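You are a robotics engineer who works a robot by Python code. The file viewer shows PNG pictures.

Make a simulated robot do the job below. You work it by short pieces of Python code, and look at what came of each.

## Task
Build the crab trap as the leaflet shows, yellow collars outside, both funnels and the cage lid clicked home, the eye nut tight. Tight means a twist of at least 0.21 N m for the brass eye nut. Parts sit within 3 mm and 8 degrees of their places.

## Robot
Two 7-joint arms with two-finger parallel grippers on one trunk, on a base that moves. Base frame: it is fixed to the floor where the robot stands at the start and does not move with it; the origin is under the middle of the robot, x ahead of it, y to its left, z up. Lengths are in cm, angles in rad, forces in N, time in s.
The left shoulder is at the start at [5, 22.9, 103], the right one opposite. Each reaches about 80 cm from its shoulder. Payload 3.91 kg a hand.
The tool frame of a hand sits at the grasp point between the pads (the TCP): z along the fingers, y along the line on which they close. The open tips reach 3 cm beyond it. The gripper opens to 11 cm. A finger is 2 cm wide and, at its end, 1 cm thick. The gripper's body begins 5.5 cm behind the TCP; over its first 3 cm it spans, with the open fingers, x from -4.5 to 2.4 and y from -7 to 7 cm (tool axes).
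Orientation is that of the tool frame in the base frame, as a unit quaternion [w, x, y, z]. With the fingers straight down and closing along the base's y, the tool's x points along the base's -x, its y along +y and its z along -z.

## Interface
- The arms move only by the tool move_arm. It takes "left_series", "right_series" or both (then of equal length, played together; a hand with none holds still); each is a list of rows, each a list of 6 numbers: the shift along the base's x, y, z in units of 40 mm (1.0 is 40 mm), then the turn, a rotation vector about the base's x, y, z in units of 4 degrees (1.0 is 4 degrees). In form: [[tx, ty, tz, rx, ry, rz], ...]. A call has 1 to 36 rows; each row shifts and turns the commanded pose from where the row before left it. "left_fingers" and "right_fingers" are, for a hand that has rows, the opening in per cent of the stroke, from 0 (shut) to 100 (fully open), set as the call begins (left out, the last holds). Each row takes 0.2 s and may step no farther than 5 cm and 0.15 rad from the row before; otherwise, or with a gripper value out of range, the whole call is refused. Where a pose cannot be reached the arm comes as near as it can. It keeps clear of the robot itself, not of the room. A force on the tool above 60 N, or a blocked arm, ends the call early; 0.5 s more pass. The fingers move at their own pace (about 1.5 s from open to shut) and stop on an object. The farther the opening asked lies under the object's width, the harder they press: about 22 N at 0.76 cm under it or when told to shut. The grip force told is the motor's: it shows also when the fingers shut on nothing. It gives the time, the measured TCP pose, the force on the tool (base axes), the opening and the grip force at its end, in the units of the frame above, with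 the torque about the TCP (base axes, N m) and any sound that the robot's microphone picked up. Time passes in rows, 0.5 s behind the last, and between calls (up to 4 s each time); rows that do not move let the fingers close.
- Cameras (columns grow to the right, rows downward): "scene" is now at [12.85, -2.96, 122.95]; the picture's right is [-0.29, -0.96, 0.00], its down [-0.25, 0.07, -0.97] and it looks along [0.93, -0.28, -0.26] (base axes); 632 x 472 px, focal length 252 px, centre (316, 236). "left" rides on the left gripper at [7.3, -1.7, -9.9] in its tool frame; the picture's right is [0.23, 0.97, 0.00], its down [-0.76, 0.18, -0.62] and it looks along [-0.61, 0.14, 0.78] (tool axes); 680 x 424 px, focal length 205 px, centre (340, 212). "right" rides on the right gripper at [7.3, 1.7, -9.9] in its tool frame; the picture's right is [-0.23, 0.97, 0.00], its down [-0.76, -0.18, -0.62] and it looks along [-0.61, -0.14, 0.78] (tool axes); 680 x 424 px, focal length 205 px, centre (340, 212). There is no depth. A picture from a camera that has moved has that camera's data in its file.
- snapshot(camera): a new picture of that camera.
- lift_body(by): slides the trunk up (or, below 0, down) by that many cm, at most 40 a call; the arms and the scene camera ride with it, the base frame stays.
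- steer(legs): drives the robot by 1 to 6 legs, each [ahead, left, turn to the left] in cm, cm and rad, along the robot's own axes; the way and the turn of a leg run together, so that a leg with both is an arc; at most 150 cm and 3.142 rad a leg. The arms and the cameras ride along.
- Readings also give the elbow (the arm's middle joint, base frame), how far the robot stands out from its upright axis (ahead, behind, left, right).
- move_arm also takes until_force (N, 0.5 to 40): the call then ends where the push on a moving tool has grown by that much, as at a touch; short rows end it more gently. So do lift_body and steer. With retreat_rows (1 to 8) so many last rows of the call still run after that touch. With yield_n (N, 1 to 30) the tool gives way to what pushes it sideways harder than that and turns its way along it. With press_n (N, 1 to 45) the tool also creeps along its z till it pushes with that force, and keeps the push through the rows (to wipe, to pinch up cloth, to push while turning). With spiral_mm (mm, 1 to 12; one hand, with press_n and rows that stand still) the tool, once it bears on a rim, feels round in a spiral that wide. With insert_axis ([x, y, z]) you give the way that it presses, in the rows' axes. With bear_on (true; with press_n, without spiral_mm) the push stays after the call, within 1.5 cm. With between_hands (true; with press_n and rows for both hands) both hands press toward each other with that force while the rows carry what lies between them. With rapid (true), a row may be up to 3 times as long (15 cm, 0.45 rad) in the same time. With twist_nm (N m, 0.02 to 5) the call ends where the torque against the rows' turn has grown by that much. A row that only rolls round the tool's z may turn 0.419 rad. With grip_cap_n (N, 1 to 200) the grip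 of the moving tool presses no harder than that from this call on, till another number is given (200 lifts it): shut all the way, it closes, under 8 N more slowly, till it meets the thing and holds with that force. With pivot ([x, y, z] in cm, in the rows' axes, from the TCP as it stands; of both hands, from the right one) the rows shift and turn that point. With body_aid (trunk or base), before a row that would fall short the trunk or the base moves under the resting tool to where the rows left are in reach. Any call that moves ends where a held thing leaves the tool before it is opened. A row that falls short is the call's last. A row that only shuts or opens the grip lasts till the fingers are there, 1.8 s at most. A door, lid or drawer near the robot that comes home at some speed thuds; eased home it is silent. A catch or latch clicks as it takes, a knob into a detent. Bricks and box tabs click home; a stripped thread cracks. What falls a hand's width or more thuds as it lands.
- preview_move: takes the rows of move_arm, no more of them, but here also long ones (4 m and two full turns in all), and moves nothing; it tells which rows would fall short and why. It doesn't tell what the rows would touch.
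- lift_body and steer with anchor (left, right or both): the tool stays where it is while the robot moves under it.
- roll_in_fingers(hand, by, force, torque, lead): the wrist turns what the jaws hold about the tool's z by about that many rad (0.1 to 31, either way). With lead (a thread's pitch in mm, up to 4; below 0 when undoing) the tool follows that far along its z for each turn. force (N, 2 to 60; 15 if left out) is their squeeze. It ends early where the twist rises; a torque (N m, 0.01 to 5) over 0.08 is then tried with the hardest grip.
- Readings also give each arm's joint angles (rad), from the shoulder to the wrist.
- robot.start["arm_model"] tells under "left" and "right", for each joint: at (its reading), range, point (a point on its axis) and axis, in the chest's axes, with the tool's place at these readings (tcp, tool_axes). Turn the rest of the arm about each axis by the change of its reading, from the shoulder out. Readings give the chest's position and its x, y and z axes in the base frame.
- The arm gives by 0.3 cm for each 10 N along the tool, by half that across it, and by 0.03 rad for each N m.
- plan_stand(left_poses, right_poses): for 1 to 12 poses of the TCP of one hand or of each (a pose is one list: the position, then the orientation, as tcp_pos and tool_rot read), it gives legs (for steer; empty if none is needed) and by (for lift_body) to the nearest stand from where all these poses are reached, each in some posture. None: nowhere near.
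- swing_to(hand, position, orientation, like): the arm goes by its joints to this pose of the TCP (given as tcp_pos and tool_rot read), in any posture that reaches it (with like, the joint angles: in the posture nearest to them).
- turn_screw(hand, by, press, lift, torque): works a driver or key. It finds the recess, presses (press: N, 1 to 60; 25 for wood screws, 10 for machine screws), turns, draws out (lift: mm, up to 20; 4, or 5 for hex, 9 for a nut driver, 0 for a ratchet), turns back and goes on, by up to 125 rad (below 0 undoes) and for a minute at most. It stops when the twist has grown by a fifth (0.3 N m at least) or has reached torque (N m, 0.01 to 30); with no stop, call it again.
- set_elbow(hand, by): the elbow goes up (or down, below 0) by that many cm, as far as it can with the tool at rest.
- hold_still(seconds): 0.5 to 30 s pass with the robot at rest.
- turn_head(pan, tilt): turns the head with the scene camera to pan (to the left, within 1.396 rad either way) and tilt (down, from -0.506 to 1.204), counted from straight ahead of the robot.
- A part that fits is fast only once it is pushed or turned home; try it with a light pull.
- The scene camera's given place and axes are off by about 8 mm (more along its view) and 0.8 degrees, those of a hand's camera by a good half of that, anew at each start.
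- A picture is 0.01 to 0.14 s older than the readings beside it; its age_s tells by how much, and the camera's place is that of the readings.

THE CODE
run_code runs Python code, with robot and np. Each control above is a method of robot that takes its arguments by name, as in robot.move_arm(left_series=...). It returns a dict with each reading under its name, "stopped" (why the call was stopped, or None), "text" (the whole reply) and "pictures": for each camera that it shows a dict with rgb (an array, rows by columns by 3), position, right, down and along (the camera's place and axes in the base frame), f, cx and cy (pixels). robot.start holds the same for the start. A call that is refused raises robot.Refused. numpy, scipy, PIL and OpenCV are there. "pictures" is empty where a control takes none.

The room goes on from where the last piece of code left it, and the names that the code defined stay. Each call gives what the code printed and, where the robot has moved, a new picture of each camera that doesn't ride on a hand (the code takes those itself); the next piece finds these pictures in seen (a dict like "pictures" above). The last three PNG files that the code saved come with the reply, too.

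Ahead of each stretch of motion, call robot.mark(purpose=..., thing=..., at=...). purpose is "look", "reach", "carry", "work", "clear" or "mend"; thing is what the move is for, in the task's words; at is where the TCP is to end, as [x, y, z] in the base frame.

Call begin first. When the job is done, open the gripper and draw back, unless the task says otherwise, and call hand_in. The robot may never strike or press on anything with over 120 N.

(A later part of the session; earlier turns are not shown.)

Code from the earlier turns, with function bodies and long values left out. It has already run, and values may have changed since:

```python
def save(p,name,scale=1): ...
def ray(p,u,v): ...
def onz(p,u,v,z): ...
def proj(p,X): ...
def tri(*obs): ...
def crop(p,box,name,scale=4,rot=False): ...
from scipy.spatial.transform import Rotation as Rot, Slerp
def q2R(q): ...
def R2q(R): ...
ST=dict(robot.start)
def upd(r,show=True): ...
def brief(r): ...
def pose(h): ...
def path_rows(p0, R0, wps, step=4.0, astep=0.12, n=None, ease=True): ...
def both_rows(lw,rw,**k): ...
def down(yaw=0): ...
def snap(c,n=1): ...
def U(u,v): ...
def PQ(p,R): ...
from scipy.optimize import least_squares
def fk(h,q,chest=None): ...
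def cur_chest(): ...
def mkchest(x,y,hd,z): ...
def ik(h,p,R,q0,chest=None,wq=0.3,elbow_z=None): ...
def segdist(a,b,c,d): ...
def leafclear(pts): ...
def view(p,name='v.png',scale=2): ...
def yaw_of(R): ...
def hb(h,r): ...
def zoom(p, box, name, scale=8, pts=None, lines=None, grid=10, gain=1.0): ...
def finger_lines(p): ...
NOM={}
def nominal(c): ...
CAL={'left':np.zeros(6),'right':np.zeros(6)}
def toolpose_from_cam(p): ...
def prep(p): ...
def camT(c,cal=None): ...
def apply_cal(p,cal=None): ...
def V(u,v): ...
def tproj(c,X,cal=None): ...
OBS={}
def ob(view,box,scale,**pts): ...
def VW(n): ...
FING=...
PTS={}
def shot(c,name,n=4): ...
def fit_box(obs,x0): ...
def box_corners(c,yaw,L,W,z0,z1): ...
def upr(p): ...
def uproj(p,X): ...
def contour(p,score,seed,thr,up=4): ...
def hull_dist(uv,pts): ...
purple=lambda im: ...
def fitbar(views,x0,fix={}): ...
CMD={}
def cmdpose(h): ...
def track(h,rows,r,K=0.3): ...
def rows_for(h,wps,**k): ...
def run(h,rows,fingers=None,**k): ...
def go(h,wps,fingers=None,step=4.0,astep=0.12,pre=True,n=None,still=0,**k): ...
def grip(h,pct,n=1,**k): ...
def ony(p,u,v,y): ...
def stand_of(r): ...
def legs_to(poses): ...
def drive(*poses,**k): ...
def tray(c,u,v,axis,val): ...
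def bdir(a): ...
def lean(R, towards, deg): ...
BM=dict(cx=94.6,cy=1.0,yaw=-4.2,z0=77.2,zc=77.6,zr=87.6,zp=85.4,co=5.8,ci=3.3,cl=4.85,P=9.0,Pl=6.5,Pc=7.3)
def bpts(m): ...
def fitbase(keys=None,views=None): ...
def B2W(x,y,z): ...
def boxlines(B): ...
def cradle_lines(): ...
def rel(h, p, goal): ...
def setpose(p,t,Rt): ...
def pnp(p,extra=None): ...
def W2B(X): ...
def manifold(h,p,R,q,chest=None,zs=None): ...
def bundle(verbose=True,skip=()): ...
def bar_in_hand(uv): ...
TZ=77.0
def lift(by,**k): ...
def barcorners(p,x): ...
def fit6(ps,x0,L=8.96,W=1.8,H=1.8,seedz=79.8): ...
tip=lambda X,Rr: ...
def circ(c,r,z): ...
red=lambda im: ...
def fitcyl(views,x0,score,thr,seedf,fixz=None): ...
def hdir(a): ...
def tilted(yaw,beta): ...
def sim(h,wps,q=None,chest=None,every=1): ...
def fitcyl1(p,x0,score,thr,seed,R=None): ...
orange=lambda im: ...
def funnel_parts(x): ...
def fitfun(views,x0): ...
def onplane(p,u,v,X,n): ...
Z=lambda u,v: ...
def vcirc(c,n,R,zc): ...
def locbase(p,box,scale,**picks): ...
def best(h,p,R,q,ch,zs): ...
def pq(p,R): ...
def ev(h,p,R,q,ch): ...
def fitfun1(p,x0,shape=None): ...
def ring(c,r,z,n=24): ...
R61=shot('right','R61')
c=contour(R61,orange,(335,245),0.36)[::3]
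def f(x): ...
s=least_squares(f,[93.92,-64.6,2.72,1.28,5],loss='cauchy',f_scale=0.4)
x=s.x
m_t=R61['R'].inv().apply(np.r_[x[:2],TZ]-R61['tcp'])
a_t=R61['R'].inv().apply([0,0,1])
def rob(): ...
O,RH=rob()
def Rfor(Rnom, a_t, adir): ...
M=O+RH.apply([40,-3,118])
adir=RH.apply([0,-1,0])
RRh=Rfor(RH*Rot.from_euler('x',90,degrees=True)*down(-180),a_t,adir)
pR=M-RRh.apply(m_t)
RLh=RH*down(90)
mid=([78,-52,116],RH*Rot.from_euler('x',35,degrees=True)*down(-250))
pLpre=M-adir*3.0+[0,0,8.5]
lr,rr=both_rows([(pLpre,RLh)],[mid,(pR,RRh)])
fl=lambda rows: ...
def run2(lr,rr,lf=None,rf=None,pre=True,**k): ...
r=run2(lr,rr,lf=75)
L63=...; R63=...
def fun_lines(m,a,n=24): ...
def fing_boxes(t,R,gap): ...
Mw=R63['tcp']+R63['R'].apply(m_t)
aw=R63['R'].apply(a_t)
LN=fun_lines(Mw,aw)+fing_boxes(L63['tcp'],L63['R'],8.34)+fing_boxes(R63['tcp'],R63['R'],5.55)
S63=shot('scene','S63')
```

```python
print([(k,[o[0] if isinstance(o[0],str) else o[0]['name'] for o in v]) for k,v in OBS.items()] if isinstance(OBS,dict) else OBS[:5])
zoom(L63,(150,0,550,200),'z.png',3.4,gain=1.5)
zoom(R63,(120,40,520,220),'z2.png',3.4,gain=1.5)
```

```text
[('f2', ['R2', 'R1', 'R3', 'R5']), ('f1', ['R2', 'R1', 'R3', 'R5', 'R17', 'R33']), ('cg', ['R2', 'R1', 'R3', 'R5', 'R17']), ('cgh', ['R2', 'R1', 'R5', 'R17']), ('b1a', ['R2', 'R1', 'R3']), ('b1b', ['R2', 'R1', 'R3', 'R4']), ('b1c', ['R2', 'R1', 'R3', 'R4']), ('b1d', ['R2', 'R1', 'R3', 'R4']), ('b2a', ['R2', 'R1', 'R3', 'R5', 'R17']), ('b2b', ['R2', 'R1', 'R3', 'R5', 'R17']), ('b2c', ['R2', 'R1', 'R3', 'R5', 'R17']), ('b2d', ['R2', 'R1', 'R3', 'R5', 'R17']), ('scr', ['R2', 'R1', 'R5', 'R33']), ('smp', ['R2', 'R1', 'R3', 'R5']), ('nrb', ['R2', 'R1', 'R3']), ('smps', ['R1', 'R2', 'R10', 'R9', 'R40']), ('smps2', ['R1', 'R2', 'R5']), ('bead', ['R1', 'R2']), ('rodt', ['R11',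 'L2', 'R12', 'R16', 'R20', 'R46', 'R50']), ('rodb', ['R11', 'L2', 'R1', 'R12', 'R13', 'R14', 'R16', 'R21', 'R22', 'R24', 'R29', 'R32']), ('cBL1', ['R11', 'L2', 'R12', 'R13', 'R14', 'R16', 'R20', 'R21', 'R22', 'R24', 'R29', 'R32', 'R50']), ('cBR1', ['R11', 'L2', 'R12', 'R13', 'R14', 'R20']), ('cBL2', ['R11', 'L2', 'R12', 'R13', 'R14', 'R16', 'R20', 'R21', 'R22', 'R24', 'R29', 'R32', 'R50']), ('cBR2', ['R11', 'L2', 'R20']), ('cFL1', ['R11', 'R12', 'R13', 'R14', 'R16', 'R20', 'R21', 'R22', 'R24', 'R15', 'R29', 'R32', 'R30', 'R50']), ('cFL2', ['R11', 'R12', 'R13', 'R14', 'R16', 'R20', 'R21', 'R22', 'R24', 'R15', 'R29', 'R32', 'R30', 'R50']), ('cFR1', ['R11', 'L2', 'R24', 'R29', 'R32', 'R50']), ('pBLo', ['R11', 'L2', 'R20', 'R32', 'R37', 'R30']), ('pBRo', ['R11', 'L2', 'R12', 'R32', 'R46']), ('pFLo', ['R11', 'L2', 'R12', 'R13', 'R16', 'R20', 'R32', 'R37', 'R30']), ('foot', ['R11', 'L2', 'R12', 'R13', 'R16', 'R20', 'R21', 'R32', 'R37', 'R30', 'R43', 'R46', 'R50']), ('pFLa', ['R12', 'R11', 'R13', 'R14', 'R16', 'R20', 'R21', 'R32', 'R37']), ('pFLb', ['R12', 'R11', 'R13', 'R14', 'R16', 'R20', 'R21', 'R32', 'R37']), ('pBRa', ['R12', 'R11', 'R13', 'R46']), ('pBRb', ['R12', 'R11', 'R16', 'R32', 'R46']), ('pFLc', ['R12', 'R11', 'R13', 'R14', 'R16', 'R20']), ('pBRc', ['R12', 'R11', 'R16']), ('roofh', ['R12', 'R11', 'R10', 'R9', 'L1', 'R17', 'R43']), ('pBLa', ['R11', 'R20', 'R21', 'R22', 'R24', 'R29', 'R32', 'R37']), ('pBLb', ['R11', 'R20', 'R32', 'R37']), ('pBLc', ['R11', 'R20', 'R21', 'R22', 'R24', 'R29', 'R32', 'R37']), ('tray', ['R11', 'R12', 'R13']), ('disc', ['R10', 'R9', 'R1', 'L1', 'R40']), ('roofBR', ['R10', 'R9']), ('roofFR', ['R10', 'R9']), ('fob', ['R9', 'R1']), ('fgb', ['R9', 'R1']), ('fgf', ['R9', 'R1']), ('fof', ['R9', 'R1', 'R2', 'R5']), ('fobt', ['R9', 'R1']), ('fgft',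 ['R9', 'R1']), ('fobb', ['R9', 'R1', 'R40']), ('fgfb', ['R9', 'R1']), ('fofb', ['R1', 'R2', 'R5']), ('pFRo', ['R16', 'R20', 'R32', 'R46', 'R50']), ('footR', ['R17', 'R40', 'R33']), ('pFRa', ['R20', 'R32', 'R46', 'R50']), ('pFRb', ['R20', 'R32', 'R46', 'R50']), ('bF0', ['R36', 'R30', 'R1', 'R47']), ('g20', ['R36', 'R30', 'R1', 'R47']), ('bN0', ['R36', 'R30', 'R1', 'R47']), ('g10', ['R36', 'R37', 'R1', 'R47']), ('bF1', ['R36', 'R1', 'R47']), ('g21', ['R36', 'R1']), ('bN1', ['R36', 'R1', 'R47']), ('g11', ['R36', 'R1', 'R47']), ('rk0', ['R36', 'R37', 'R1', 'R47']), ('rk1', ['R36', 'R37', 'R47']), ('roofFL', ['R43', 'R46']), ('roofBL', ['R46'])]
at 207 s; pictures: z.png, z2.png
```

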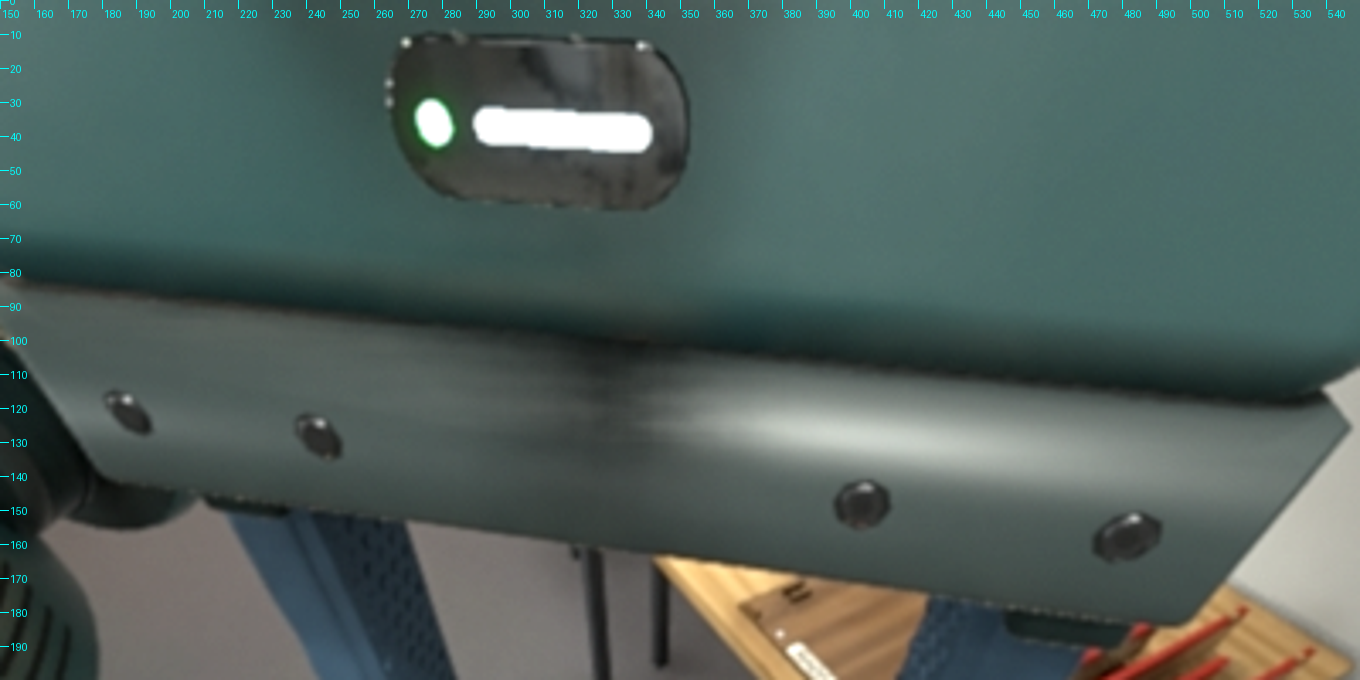

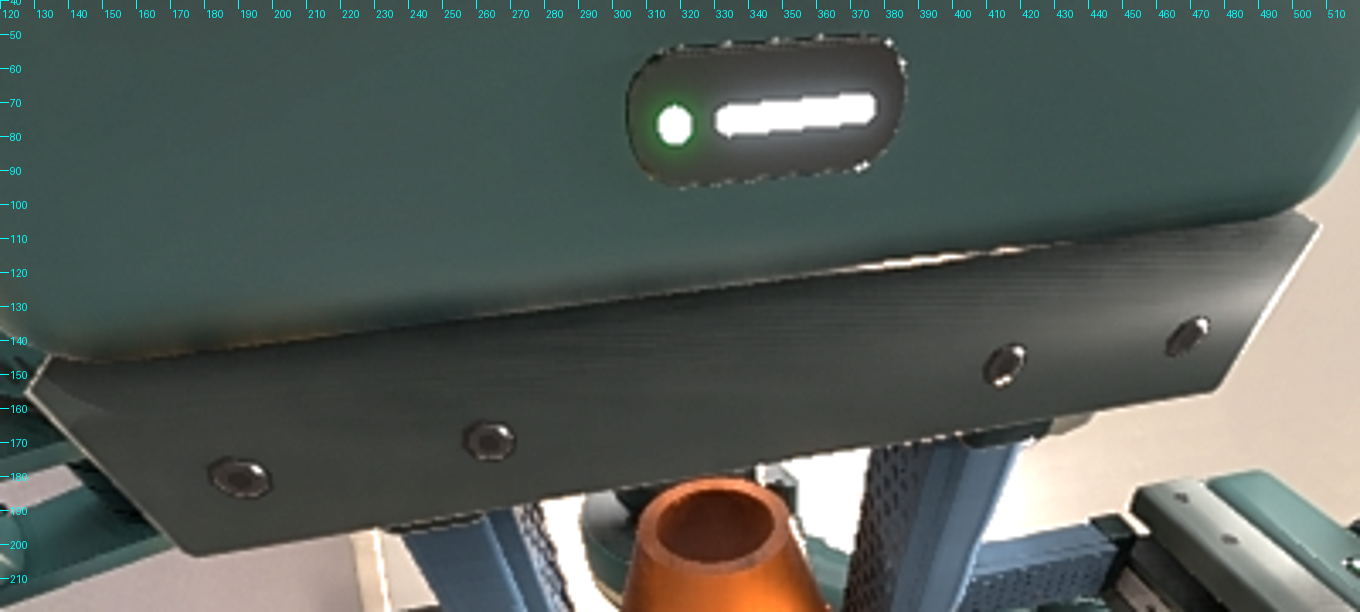

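```python
pk=lambda box,sc,l:np.array([[box[0]+u/sc,box[1]+v/sc] for u,v in l])
uvL=pk((150,0),3.4,[(128,412),(318,436),(863,504),(1127,537),(435,123),(1351,425),(1190,624),(102,477)])
uvR=pk((120,40),3.4,[(240,478),(489,441),(1005,364),(1188,335),(675,125),(1321,226),(1215,391),(193,557)])
fingL=pk((230,170),5,[(255,328),(297,228),(838,449)])
print(tray('right',*uvR[0],0,2.2),tray('right',*uvR[3],0,2.2),tray('right',*uvR[4],0,2.3))
geo=lambda g:np.array([[g[0],g[1],g[3]],[g[0],g[2],g[3]],[g[0],-g[2],g[3]],[g[0],-g[1],g[3]],g[4:7],[g[7],-g[8],g[9]],[g[7],-g[8],g[10]],[g[7],g[8],g[10]]])
lobs={v:[(k,o[1],o[2]) for k in OBS for o in OBS[k] if o[0]==v and k in PTS and len(OBS[k])>=3] for v in('L1','L2')}
# right-hand finger and funnel points seen from the left camera
Xr=np.array([R63['tcp']+R63['R'].apply(p) for p in[(0,0,0)]])
def f(x):
    cal=x[:6];g=x[6:17];G=geo(g);e=[cal[:3]/0.4,cal[3:]/0.008,((tproj('right',G)-uvR)/0.7).ravel(),((tproj('left',G,cal)-uvL)/0.7).ravel()]
    y=8.34/2+0.05
    e.append(((tproj('left',np.array([[.94,y,2.95],[-.94,y,2.95],[.94,-y,2.95]]),cal)-fingL)/0.8).ravel())
    for i,v in enumerate(lobs):
        t,Rt=toolpose_from_cam(VW(v));d=x[17+6*i:23+6*i];Rt=Rot.from_rotvec(d[3:])*Rt
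        X=np.array([PTS[k] for k,_,_ in lobs[v]]);uv=np.array([[a,b] for _,a,b in lobs[v]])
        e+=[((tproj('left',Rt.inv().apply(X-t-d[:3]),cal)-uv)/0.7).ravel(),d[:3]/0.1,d[3:]/0.002]
    return np.concatenate(e)
s=least_squares(f,np.r_[CAL['left'],2.2,4.5,2.4,-6,2.3,0.5,-9,2.1,5.5,-7,-5.3,np.zeros(12)],loss='soft_l1',f_scale=2,x_scale='jac')
print(s.x[:3],np.degrees(s.x[3:6]),s.x[6:17]);print(s.fun[6:44].round(1));print(np.abs(s.fun[44:]).max())
sd=np.sqrt(np.diag(np.linalg.inv(s.jac.T@s.jac)));print(sd[:3],np.degrees(sd[3:6]))
CAL['left']=s.x[:6].copy();apply_cal(L63)
zoom(L63,(230,170,450,390),'z.png',5,lines=LN,gain=1.3)
```

```text
[ 2.2   4.66 -6.26] [ 2.2  -4.71 -6.27] [ 2.3   0.63 -8.68]
[ 0.31 -0.17  0.02] [-0.31  0.5   0.38] [ 2.33  4.56  2.51 -6.36  2.46  0.65 -8.73  2.31  5.44 -7.38 -5.54]
[ 0.6 -0.2  0.3 -0.2  0.1 -0.2 -0.3  0.6 -0.   0.3 -0.3  0.1  1.2 -0.7
 -0.8 -0.2 -0.4  0.5  0.1  0.2  0.3 -0.1  0.7 -0.3  0.1 -0.3  0.4  0.1
 -2.   0.8  0.6 -0.4 -1.2  0.1  0.2  0.   0.1 -0.8]
1.2084641294494045
[0.02 0.02 0.02] [0.08 0.12 0.12]
at 207 s; pictures: z.png
```

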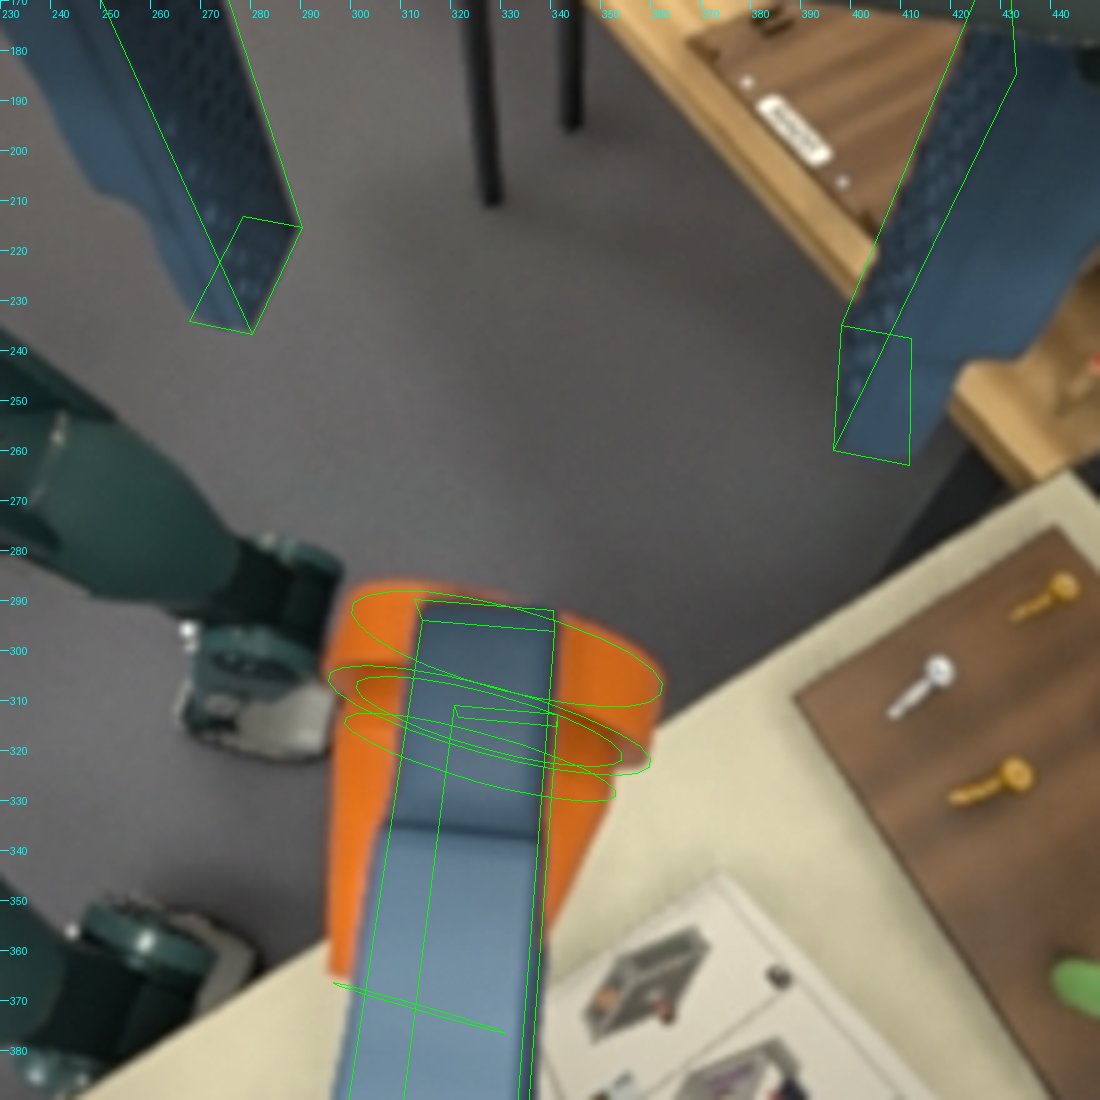

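```python
awh=aw.copy()
zt=np.array([0,0,-1.]);xt=awh-zt*(awh@zt);xt/=np.linalg.norm(xt)
print('funnel axis',awh)
RLh=Rot.from_matrix(np.c_[xt,np.cross(zt,xt),zt])
gL=Mw-awh*0.27+[0,0,1.8]
robot.mark(purpose="reach",thing="orange funnel",at=[float(v) for v in gL])
g=rel('left',L63,gL)
r=go('left',[(g+[0,0,3.5]-awh*0.8,RLh),(g,RLh)],fingers=68,step=2.0)
R64=shot('right','R64');L64=shot('left','L64');S64=shot('scene','S64')
Mw=R64['tcp']+R64['R'].apply(m_t);aw=R64['R'].apply(a_t)
print(L64['R'].inv().apply(Mw-L64['tcp']),L64['R'].inv().apply(aw))
LN=fun_lines(Mw,aw)[:2]
zoom(L64,(250,160,430,340),'z.png',5,lines=LN,gain=1.3)
zoom(R64,(260,160,500,340),'z2.png',5,gain=1.3)
zoom(S64,(290,40,430,210),'z3.png',6,gain=1.3)
```

```text
funnel axis [ 0.71 -0.7  -0.  ]
t 208.1 stop:None left [ 56.75  -3.23 119.33] yaw 135.2 z-axis [-0.003, -0.001, -1.0] F [0.1, 0.7, -0.3] M [0.01, 0.02, 0.04] gap 7.49 gf 0.0
   q [2.484, 0.051, -2.142, 1.555, -0.59, 1.283, -0.504] elbow [28.5, 4.07, 145.24] chest [27.03, -29.86, 121.39] leaf clear 35.1
   >> left joints allow a turn about the tool's z of: [2.793, -3.84]
   >> stops so far: 2
[ 0.32 -0.13  1.45] [1. 0. 0.]
at 208 s; pictures: scene, z.png, z2.png, z3.png
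```

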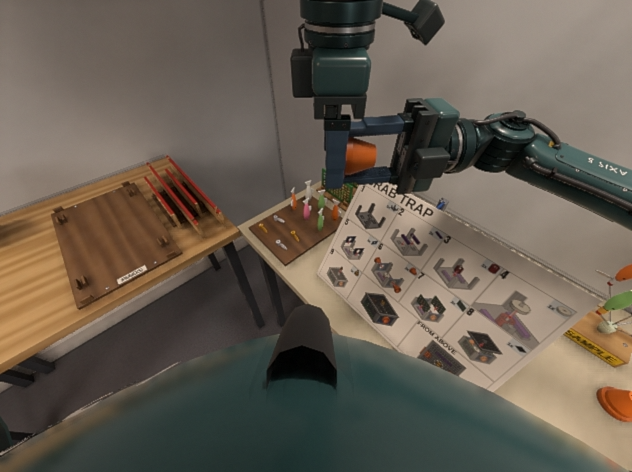

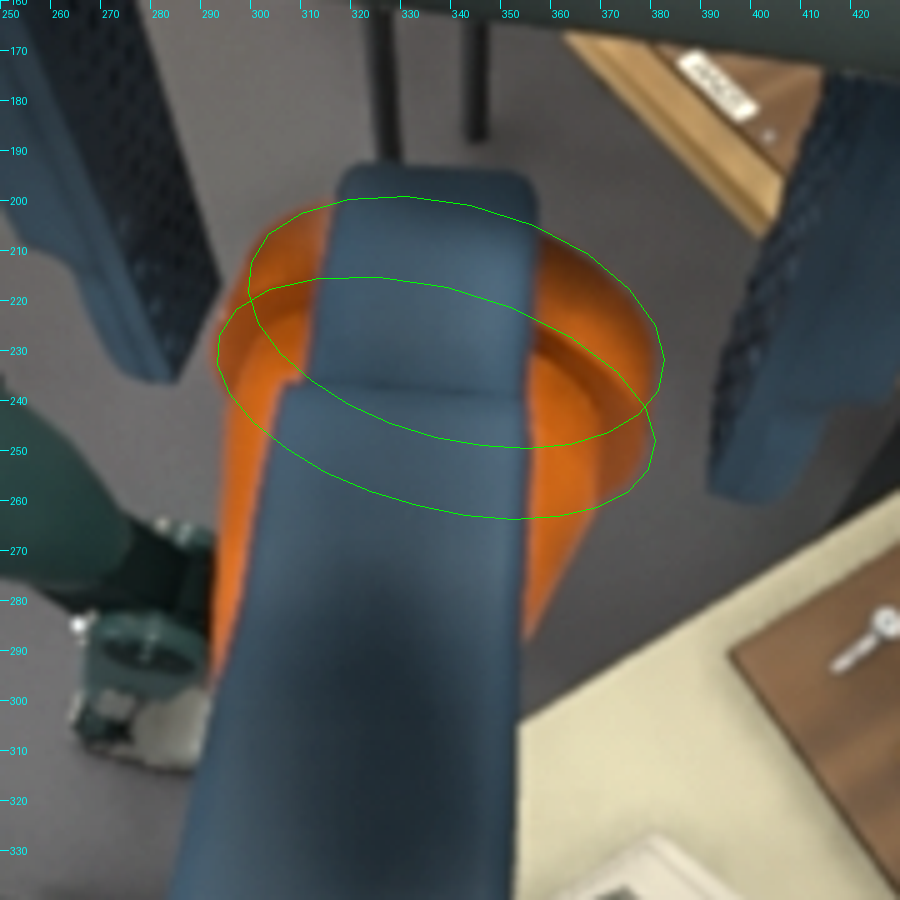

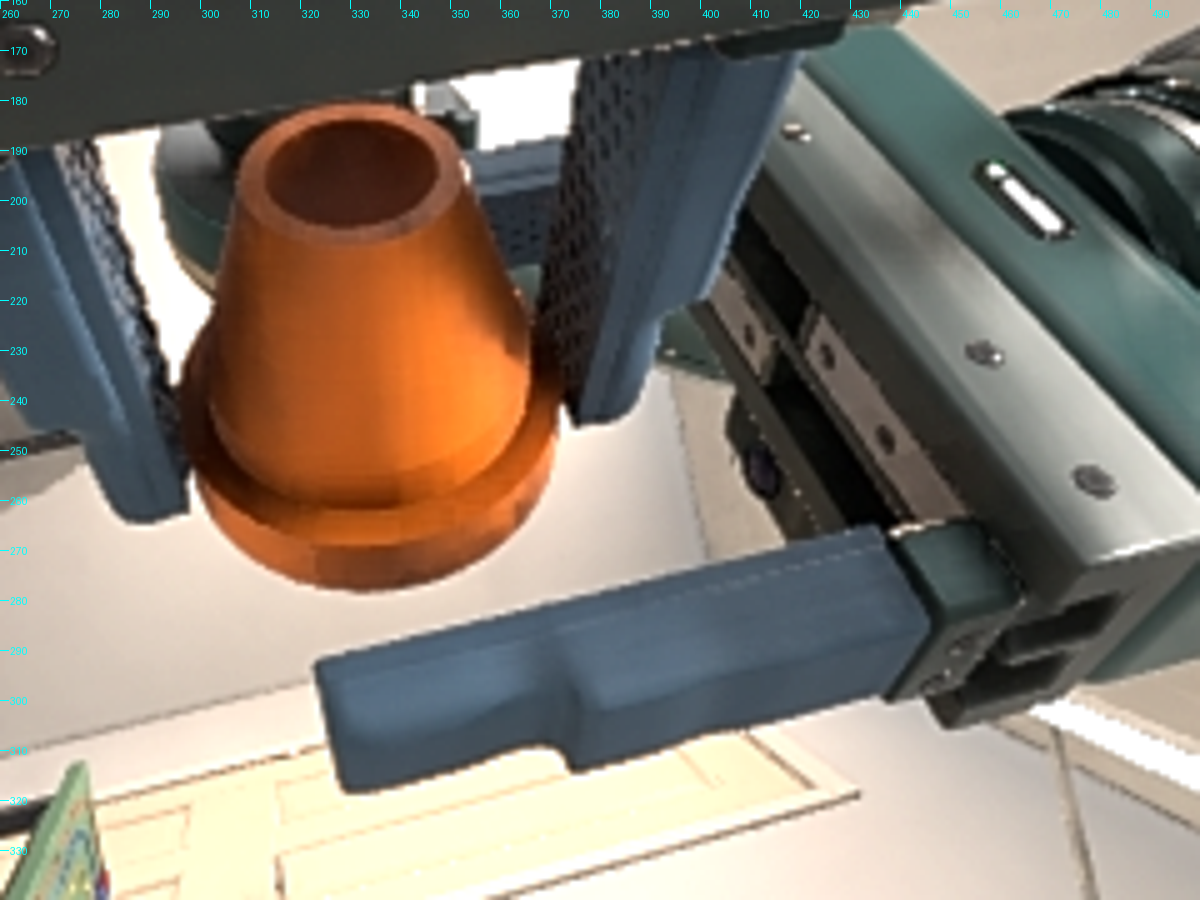

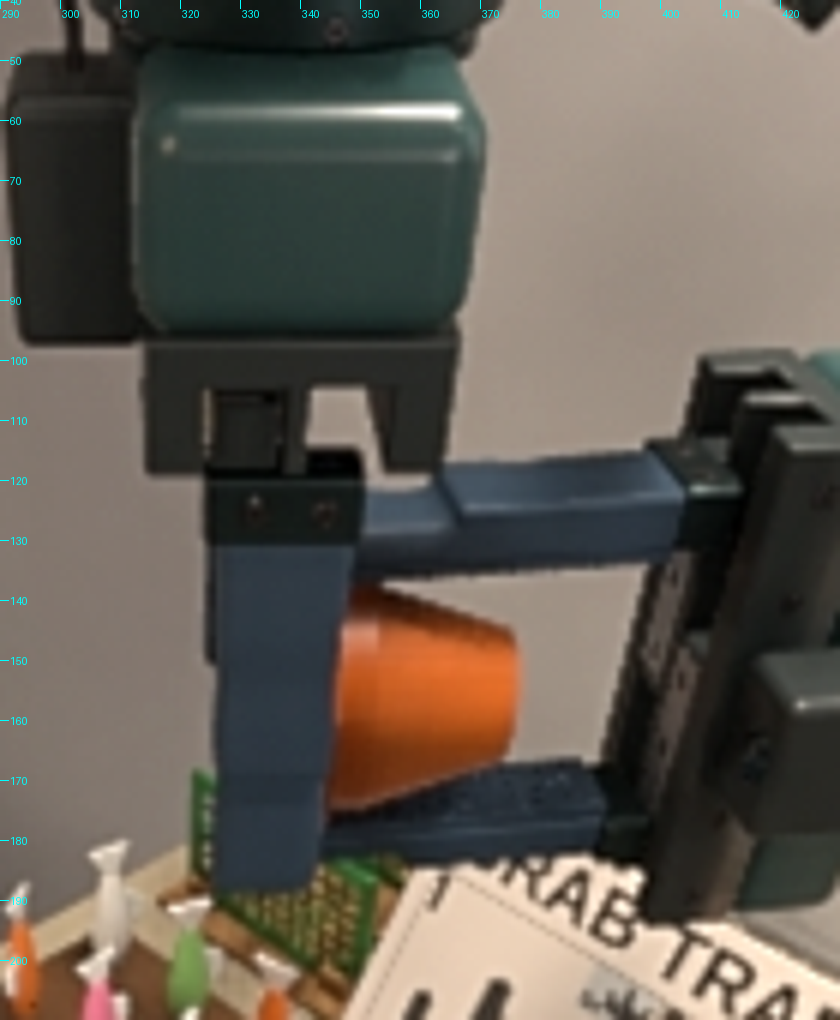

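```python
robot.mark(purpose="reach",thing="orange funnel",at=[float(v) for v in gL])
r=grip('left',0)
print(r['right_ft_force'])
L65=shot('left','L65');R65=shot('right','R65')
Mw=R65['tcp']+R65['R'].apply(m_t);aw=R65['R'].apply(a_t)
mL=L65['R'].inv().apply(Mw-L65['tcp']);aL=L65['R'].inv().apply(aw);print(mL,aL)
if 5.2<r['left_finger_gap']<5.8:
    p0,R0_=cmdpose('right')
    robot.mark(purpose="clear",thing="orange funnel",at=[float(v) for v in p0+aw*9])
    r=run('right',[[0]*6]*2,66)
    r=go('right',[(p0+aw*9,None)],step=3)
    L66=shot('left','L66');view(L66,'l66.png')
    zoom(L66,(260,170,410,330),'z.png',6,lines=fun_lines(L66['tcp']+L66['R'].apply(mL),L66['R'].apply(aL)),gain=1.3)
```

```text
t 209.3 stop:None left [ 56.75  -3.2  119.33] yaw 135.2 z-axis [-0.003, -0.001, -1.0] F [0.4, 0.7, 0.1] M [0.02, -0.02, 0.03] gap 5.48 gf 22.2
   q [2.484, 0.051, -2.142, 1.555, -0.592, 1.283, -0.504] elbow [28.5, 4.07, 145.24] chest [27.03, -29.86, 121.39] leaf clear 35.1
   >> left joints allow a turn about the tool's z of: [2.793, -3.84]
   >> stops so far: 2
[-0.4, -0.5, 0.7]
[ 0.32 -0.1   1.45] [1. 0. 0.]
t 210.1 stop:None right [ 59.6   -5.36 117.93] yaw 26.7 z-axis [-0.803, 0.595, 0.001] F [-0.7, -0.3, 0.1] M [0.04, 0.01, 0.03] gap 7.28 gf 0.0
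   q [1.171, 0.949, -1.187, 1.92, -0.318, 0.808, 0.175] elbow [76.91, -46.39, 114.49] chest [27.03, -29.86, 121.39] leaf clear 11.7
   >> right joints allow a turn about the tool's z of: [3.665, -3.84]
   >> stops so far: 2
t 211.6 stop:None right [ 66.04 -11.98 117.98] yaw 116.6 z-axis [-0.802, 0.598, 0.001] F [0.6, 0.2, 0.0] M [0.03, -0.01, 0.0] gap 7.28 gf 0.1
   q [1.096, 1.154, -1.096, 1.861, -0.216, 1.058, 0.099] elbow [75.43, -52.88, 115.46] chest [27.03, -29.86, 121.39] leaf clear 13.5
   >> right joints allow a turn about the tool's z of: [3.142, -3.84]
   >> stops so far: 2
at 212 s; pictures: scene, l66.png, z.png
```

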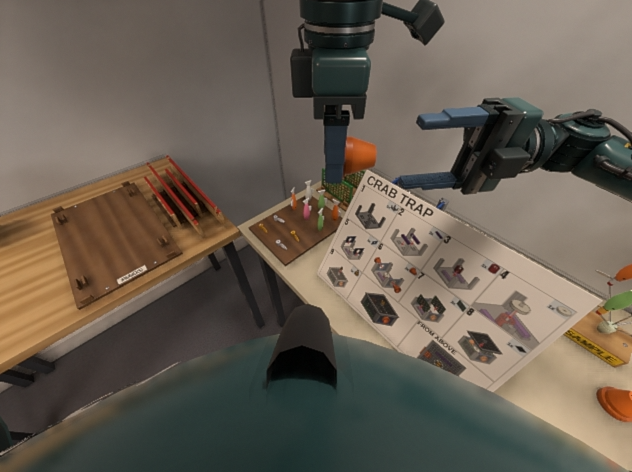

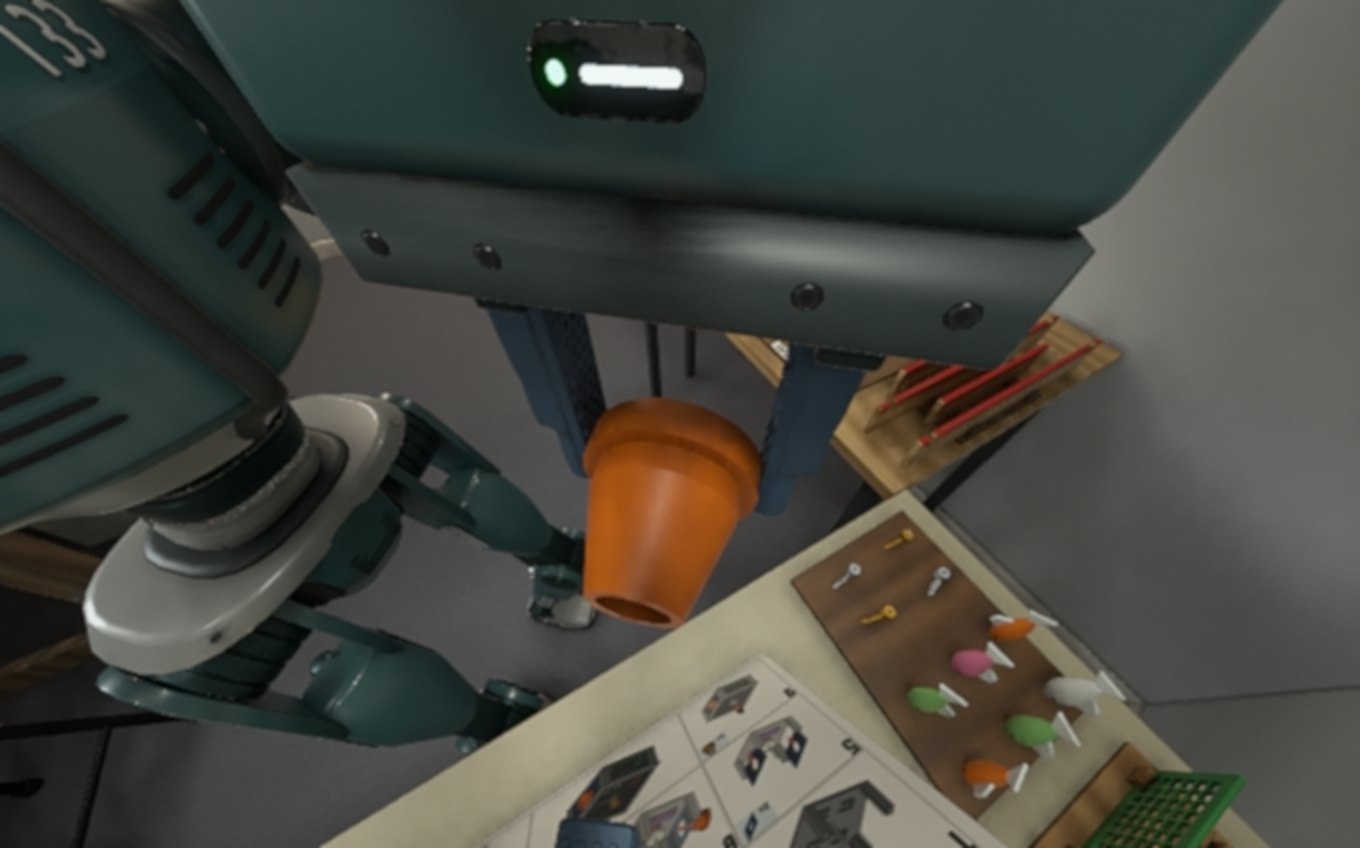

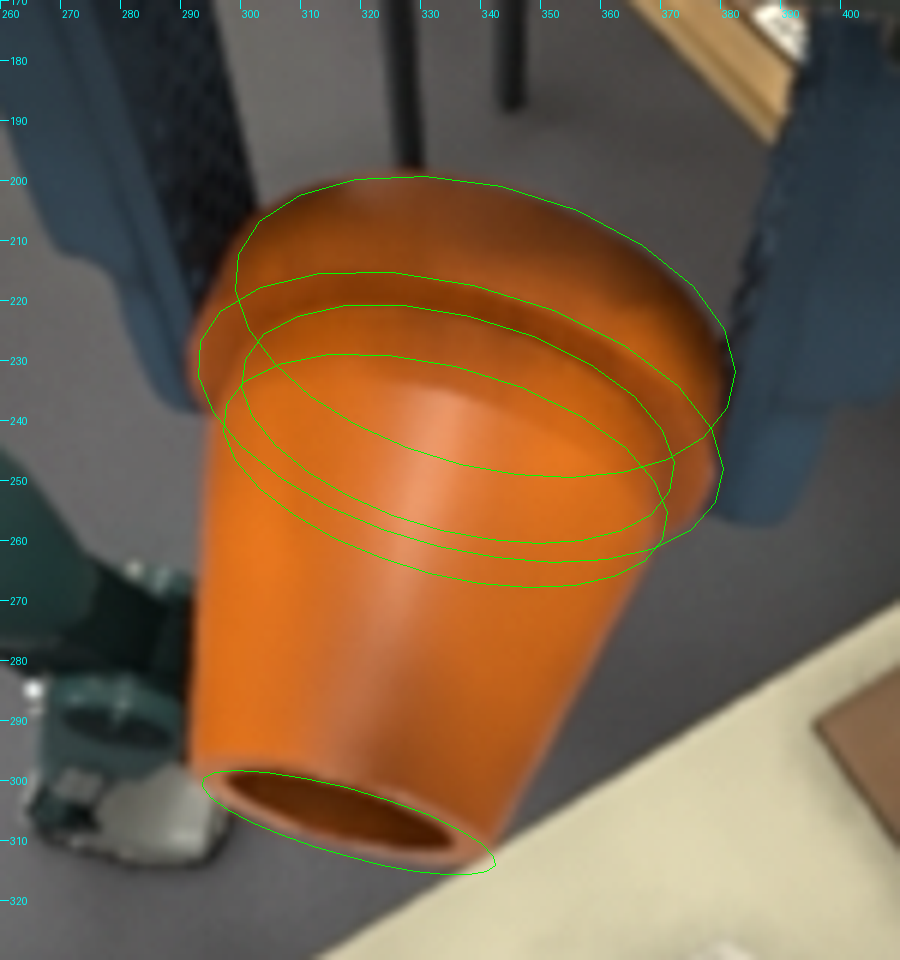

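```python
mL=np.array([0.22,0,1.45]);aL=np.array([1.,0,0])
robot.mark(purpose="carry",thing="orange funnel",at=[72,-8,119])
r=drive((28,-12,12),(32.5,-3,-3))
L67=shot('left','L67');view(L67,'l67.png')
```

```text
t 214.8 stopped: None
  left [72.42, -7.71, 119.32] [0.001, -0.687, 0.727, 0.0] F [0.0, -0.7, -0.2] M [-0.03, -0.02, 0.0] gap 5.48 gf 21.7
  right [72.12, -20.37, 118.05] [0.707, -0.706, -0.031, 0.03] F [0.1, 0.0, -0.1] M [-0.01, -0.02, -0.01] gap 7.28 gf 0.1
  >> stops so far: 2
  robot [32.62, -3.4, -0.059] deg -3.4 chest [32.77, -3.11, 121.44] elbows [58.85, 18.15, 145.26] [47.9, -54.62, 115.66] out [51.9, 29.5, 29.5, 57.4]
at 215 s; pictures: scene, l67.png
```

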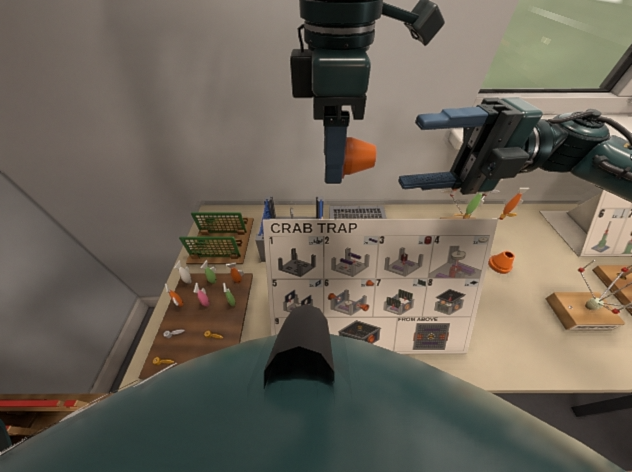

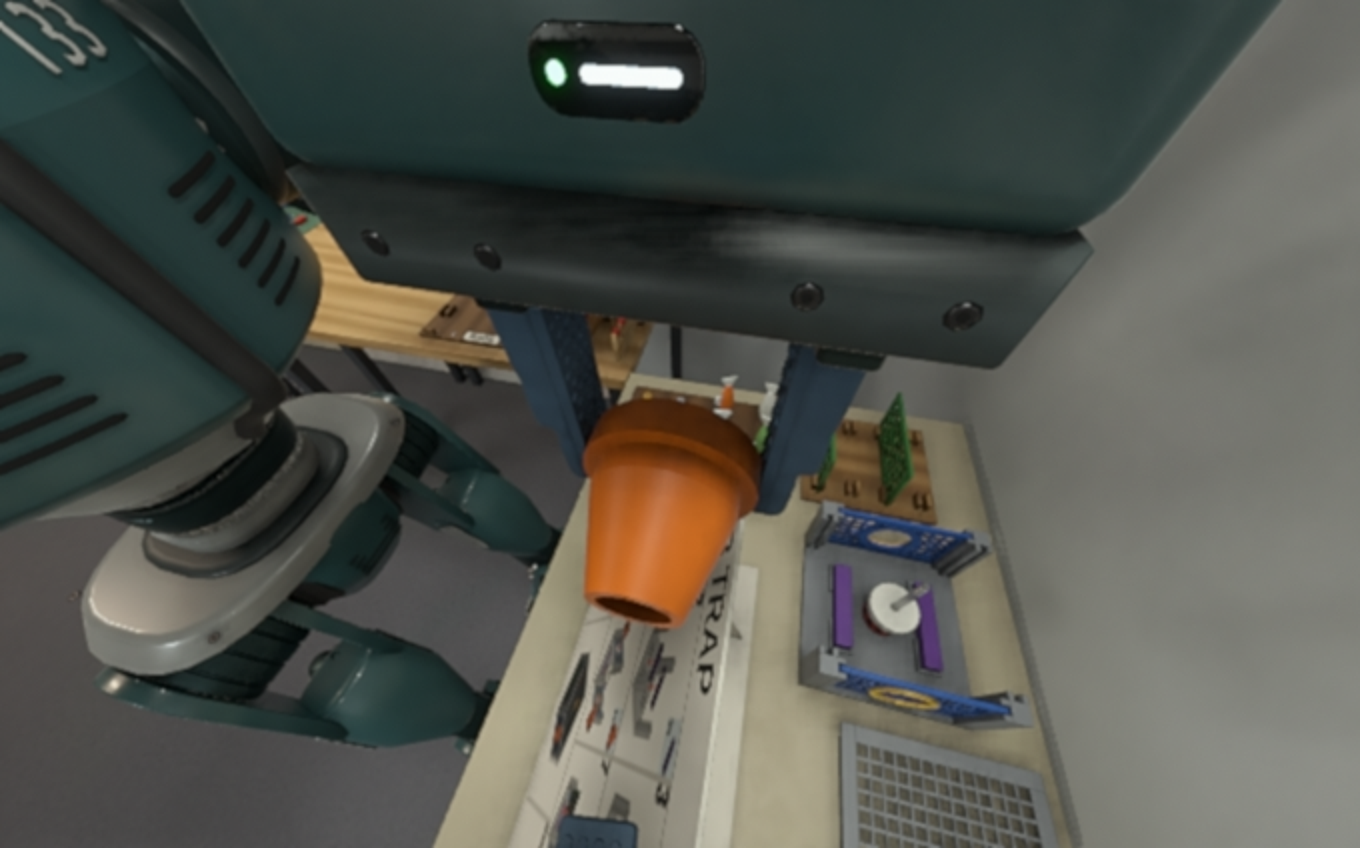

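```python
print(W2B(PTS['g20']),W2B(PTS['g10']))
BY=BM['yaw']
def RLi(l): return lean(down(BY+90),bdir(180),l)
def RRb(l): return lean(down(BY+90),bdir(180),l)
def steps(h,rows,k=3):
    pp,RR_=pose(h);w=[]
    for i,rw in enumerate(rows):
        pp=pp+4*np.array(rw[:3]);RR_=Rot.from_rotvec(np.radians(4*np.array(rw[3:])))*RR_
        if i%k==k-1 or i==len(rows)-1:w.append((pp.round(1),RR_))
    return w
def tcpL(bx,by,z,R): return B2W(bx,by,z)-R.apply(mL)
RL=RLi(8);RR=RRb(15)
lw=[([88,9,110],RLi(4)),(tcpL(0.6,13.8,91.5,RL),RL)]
rw=[([84,-19,112],lean(down(-225),hdir(-90),35)),(B2W(-3,-13,98),RR),(B2W(-0.6,-10.6,86.6),RR)]
lr,rr=both_rows(lw,rw);print(len(lr))
qa=sim('left',steps('left',lr)+[(tcpL(0.6,13.8,82.2,RL),RL),(tcpL(0,9.6,82.2,RL),RL)])
qb=sim('right',steps('right',rr,2))
manifold('right',B2W(-0.6,-9.3,86.6),RR,qb,zs=[115,120,125])
print(robot.preview_move(left_series=fl(lr),right_series=fl(rr))['text'])
```

```text
[ 1.79 14.9  86.13] [-7.48 14.83 85.88]
24
  sim [ 75.2  -4.7 117.6] err 0.00 0.0 [ 2.45  0.11 -2.2   1.58 -0.65  1.24 -0.56] elbow [ 59.89  20.09 144.52] wrist [ 74.93  -4.71 136.6 ] clear 27.3
  sim [ 78.9  -0.7 115.4] err 0.00 0.0 [ 2.39  0.19 -2.28  1.57 -0.72  1.21 -0.64] elbow [ 61.17  22.41 143.11] wrist [ 78.33  -0.68 134.39] clear 25.2
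  sim [ 82.6   3.2 113.2] err 0.00 0.0 [ 2.33  0.25 -2.34  1.53 -0.79  1.18 -0.74] elbow [ 62.41  24.37 141.38] wrist [ 81.72   3.24 132.18] clear 23.5
  sim [ 86.3   7.2 111. ] err 0.00 0.0 [ 2.26  0.31 -2.39  1.45 -0.84  1.16 -0.85] elbow [ 63.61  26.06 139.36] wrist [ 85.11   7.27 129.96] clear 22.7
  sim [ 89.2   9.8 107.2] err 0.00 0.0 [ 2.16  0.33 -2.43  1.37 -0.89  1.1  -0.92] elbow [ 65.12  26.68 136.81] wrist [ 87.66   9.89 126.14] clear 21.2
  sim [ 91.5  11.3 102.1] err 0.00 0.0 [ 2.04  0.32 -2.46  1.29 -0.93  1.01 -0.96] elbow [ 66.81  26.49 133.61] wrist [ 89.56  11.41 121.  ] clear 19.3
  sim [93.7 12.8 96.9] err 0.00 0.0 [ 1.91  0.31 -2.47  1.18 -0.95  0.93 -1.01] elbow [ 68.27  26.09 129.82] wrist [ 91.36  12.94 115.76] clear 18.9
  sim [95.5 13.9 92.9] err 0.00 0.0 [ 1.79  0.29 -2.47  1.04 -0.96  0.89 -1.08] elbow [ 69.19  25.46 126.33] wrist [ 92.85  14.06 111.71] clear 19.8
  sim [95.48 13.94 83.64] err 0.00 0.0 [ 1.55  0.23 -2.47  0.85 -0.96  0.8  -1.13] elbow [ 69.84  23.51 119.38] wrist [ 92.83  14.1  102.45] clear 16.3
  sim [94.63  9.79 83.64] err 0.00 0.0 [ 1.57  0.15 -2.48  0.87 -0.97  0.79 -1.03] elbow [ 70.07  21.2  119.69] wrist [ 91.98   9.94 102.45] clear 13.3
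  sim [ 73.5 -20.2 117.3] err 0.00 0.0 [ 1.18  1.14 -1.15  1.85 -0.33  1.02  0.27] elbow [ 48.5  -54.48 116.64] wrist [ 74.19 -39.08 119.32] clear 15.0
  sim [ 75.7 -20.  116.2] err 0.00 0.0 [ 1.31  1.11 -1.25  1.82 -0.51  1.    0.55] elbow [ 49.92 -54.04 118.13] wrist [ 75.29 -38.25 121.45] clear 16.2
  sim [ 77.9 -19.7 115.1] err 0.00 0.0 [ 1.45  1.05 -1.35  1.76 -0.68  1.02  0.83] elbow [ 51.97 -53.11 119.81] wrist [ 76.88 -36.7  123.53] clear 17.5
  sim [ 80.1 -19.4 114. ] err 0.00 0.0 [ 1.57  0.96 -1.45  1.69 -0.83  1.09  1.08] elbow [ 54.46 -51.55 121.69] wrist [ 78.99 -34.57 125.38] clear 18.8
  sim [ 82.3 -19.2 112.8] err 0.00 0.0 [ 1.67  0.84 -1.54  1.57 -0.93  1.18  1.28] elbow [ 57.17 -49.28 123.61] wrist [ 81.63 -32.08 126.75] clear 20.1
  sim [ 84.4 -18.7 111.2] err 0.00 0.0 [ 1.73  0.72 -1.63  1.47 -1.01  1.24  1.46] elbow [ 59.53 -46.69 125.12] wrist [ 83.89 -29.17 127.04] clear 20.7
  sim [ 85.8 -17.2 108. ] err 0.00 0.0 [ 1.75  0.66 -1.73  1.51 -1.18  1.13  1.75] elbow [ 60.66 -45.22 125.68] wrist [ 83.41 -25.58 124.88] clear 18.5
  sim [ 87.3 -15.8 104.8] err 0.00 0.0 [ 1.77  0.56 -1.83  1.5  -1.33  1.06  2.06] elbow [ 62.35 -42.69 126.21] wrist [ 83.5  -21.65 122.47] clear 16.4
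  sim [ 88.8 -14.4 101.6] err 0.00 0.0 [ 1.76  0.43 -1.92  1.44 -1.46  1.06  2.35] elbow [ 64.31 -39.04 126.32] wrist [ 84.14 -17.41 119.77] clear 14.6
  sim [ 90.3 -13.   98.3] err 0.00 0.0 [ 1.73  0.26 -1.99  1.3  -1.54  1.1   2.6 ] elbow [ 66.13 -34.36 125.48] wrist [ 85.38 -13.03 116.65] clear 13.3
  sim [ 91.9 -11.5  91.4] err 0.00 0.0 [ 1.58  0.15 -2.03  1.1  -1.58  1.02  2.59] elbow [ 67.14 -30.8  120.97] wrist [ 86.99 -11.2  109.75] clear 10.8
  sim [ 93.  -10.6  86.6] err 0.00 0.0 [ 1.47  0.06 -2.04  0.91 -1.59  0.97  2.52] elbow [ 67.15 -28.01 117.28] wrist [ 88.09 -10.3  104.95] clear 7.3
  ez 115 err 0.00 ok [ 1.38  0.05 -1.85  0.87 -1.76  1.06  2.51] elbow [ 66.78 -27.56 115.  ] clear 6.4
  ez 120 err 0.00 ok [ 1.57 -0.06 -2.34  0.87 -1.26  0.84  2.49] elbow [ 67.4  -24.67 120.  ] clear 8.2
  ez 125 err 0.07 LIM [ 1.72 -0.38 -3.09  0.88 -0.17  0.59  2.09] elbow [ 65.8  -16.46 123.74] clear 8.7
every row is in reach
at 215 s; pictures: scene
```

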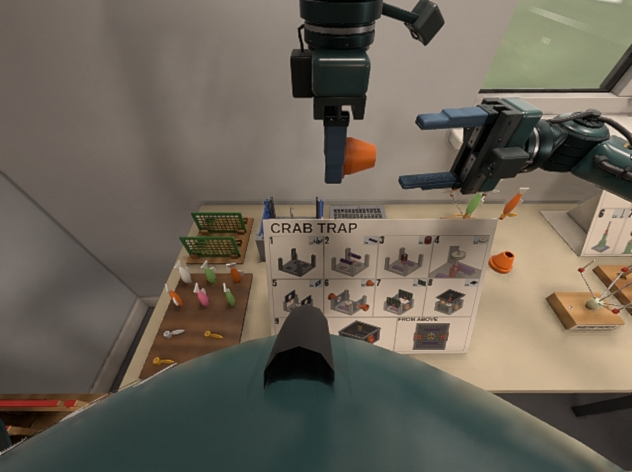

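```python
RL=RLi(6);RR=RRb(10)
lw=[([88,9,110],RLi(3)),(tcpL(0.6,13.9,90.5,RL),RL)]
rw=[([84,-19,112],lean(down(-225),hdir(-90),35)),(B2W(-3,-12.5,99),RR),(B2W(-0.8,-10.5,92),RR)]
lr,rr=both_rows(lw,rw)
robot.mark(purpose="carry",thing="orange funnel",at=[float(v) for v in lw[-1][0]])
r=run2(lr,rr,rf=62)
L68=shot('left','L68');R68=shot('right','R68');view(L68,'l68.png');view(R68,'r68.png')
```

```text
t 219.8 stop:None left [95.5  14.24 92.03] yaw 86.7 z-axis [0.103, -0.007, -0.995] F [0.6, -0.3, 0.1] M [0.0, 0.0, -0.01] gap 5.48 gf 21.3
   q [1.644, 0.37, -2.162, 0.981, -1.229, 1.063, -1.042] elbow [69.15, 27.66, 122.5] chest [32.79, -3.11, 121.37] leaf clear 19.9
   >> left joints allow a turn about the tool's z of: [1.92, -4.189]
   >> right joints allow a turn about the tool's z of: [0.524, -5.411]
   >> stops so far: 2
t 219.8 stop:None right [ 92.82 -10.4   91.91] yaw 86.6 z-axis [0.17, -0.006, -0.985] F [0.0, 0.3, -0.7] M [0.03, 0.04, 0.0] gap 6.78 gf 0.0
   q [1.562, 0.07, -2.0, 0.923, -1.445, 1.11, 2.438] elbow [67.23, -28.23, 119.98] chest [32.79, -3.11, 121.37] leaf clear 11.8
   >> left joints allow a turn about the tool's z of: [1.92, -4.189]
   >> right joints allow a turn about the tool's z of: [0.524, -5.411]
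   >> stops so far: 2
at 220 s; pictures: scene, l68.png, r68.png
```

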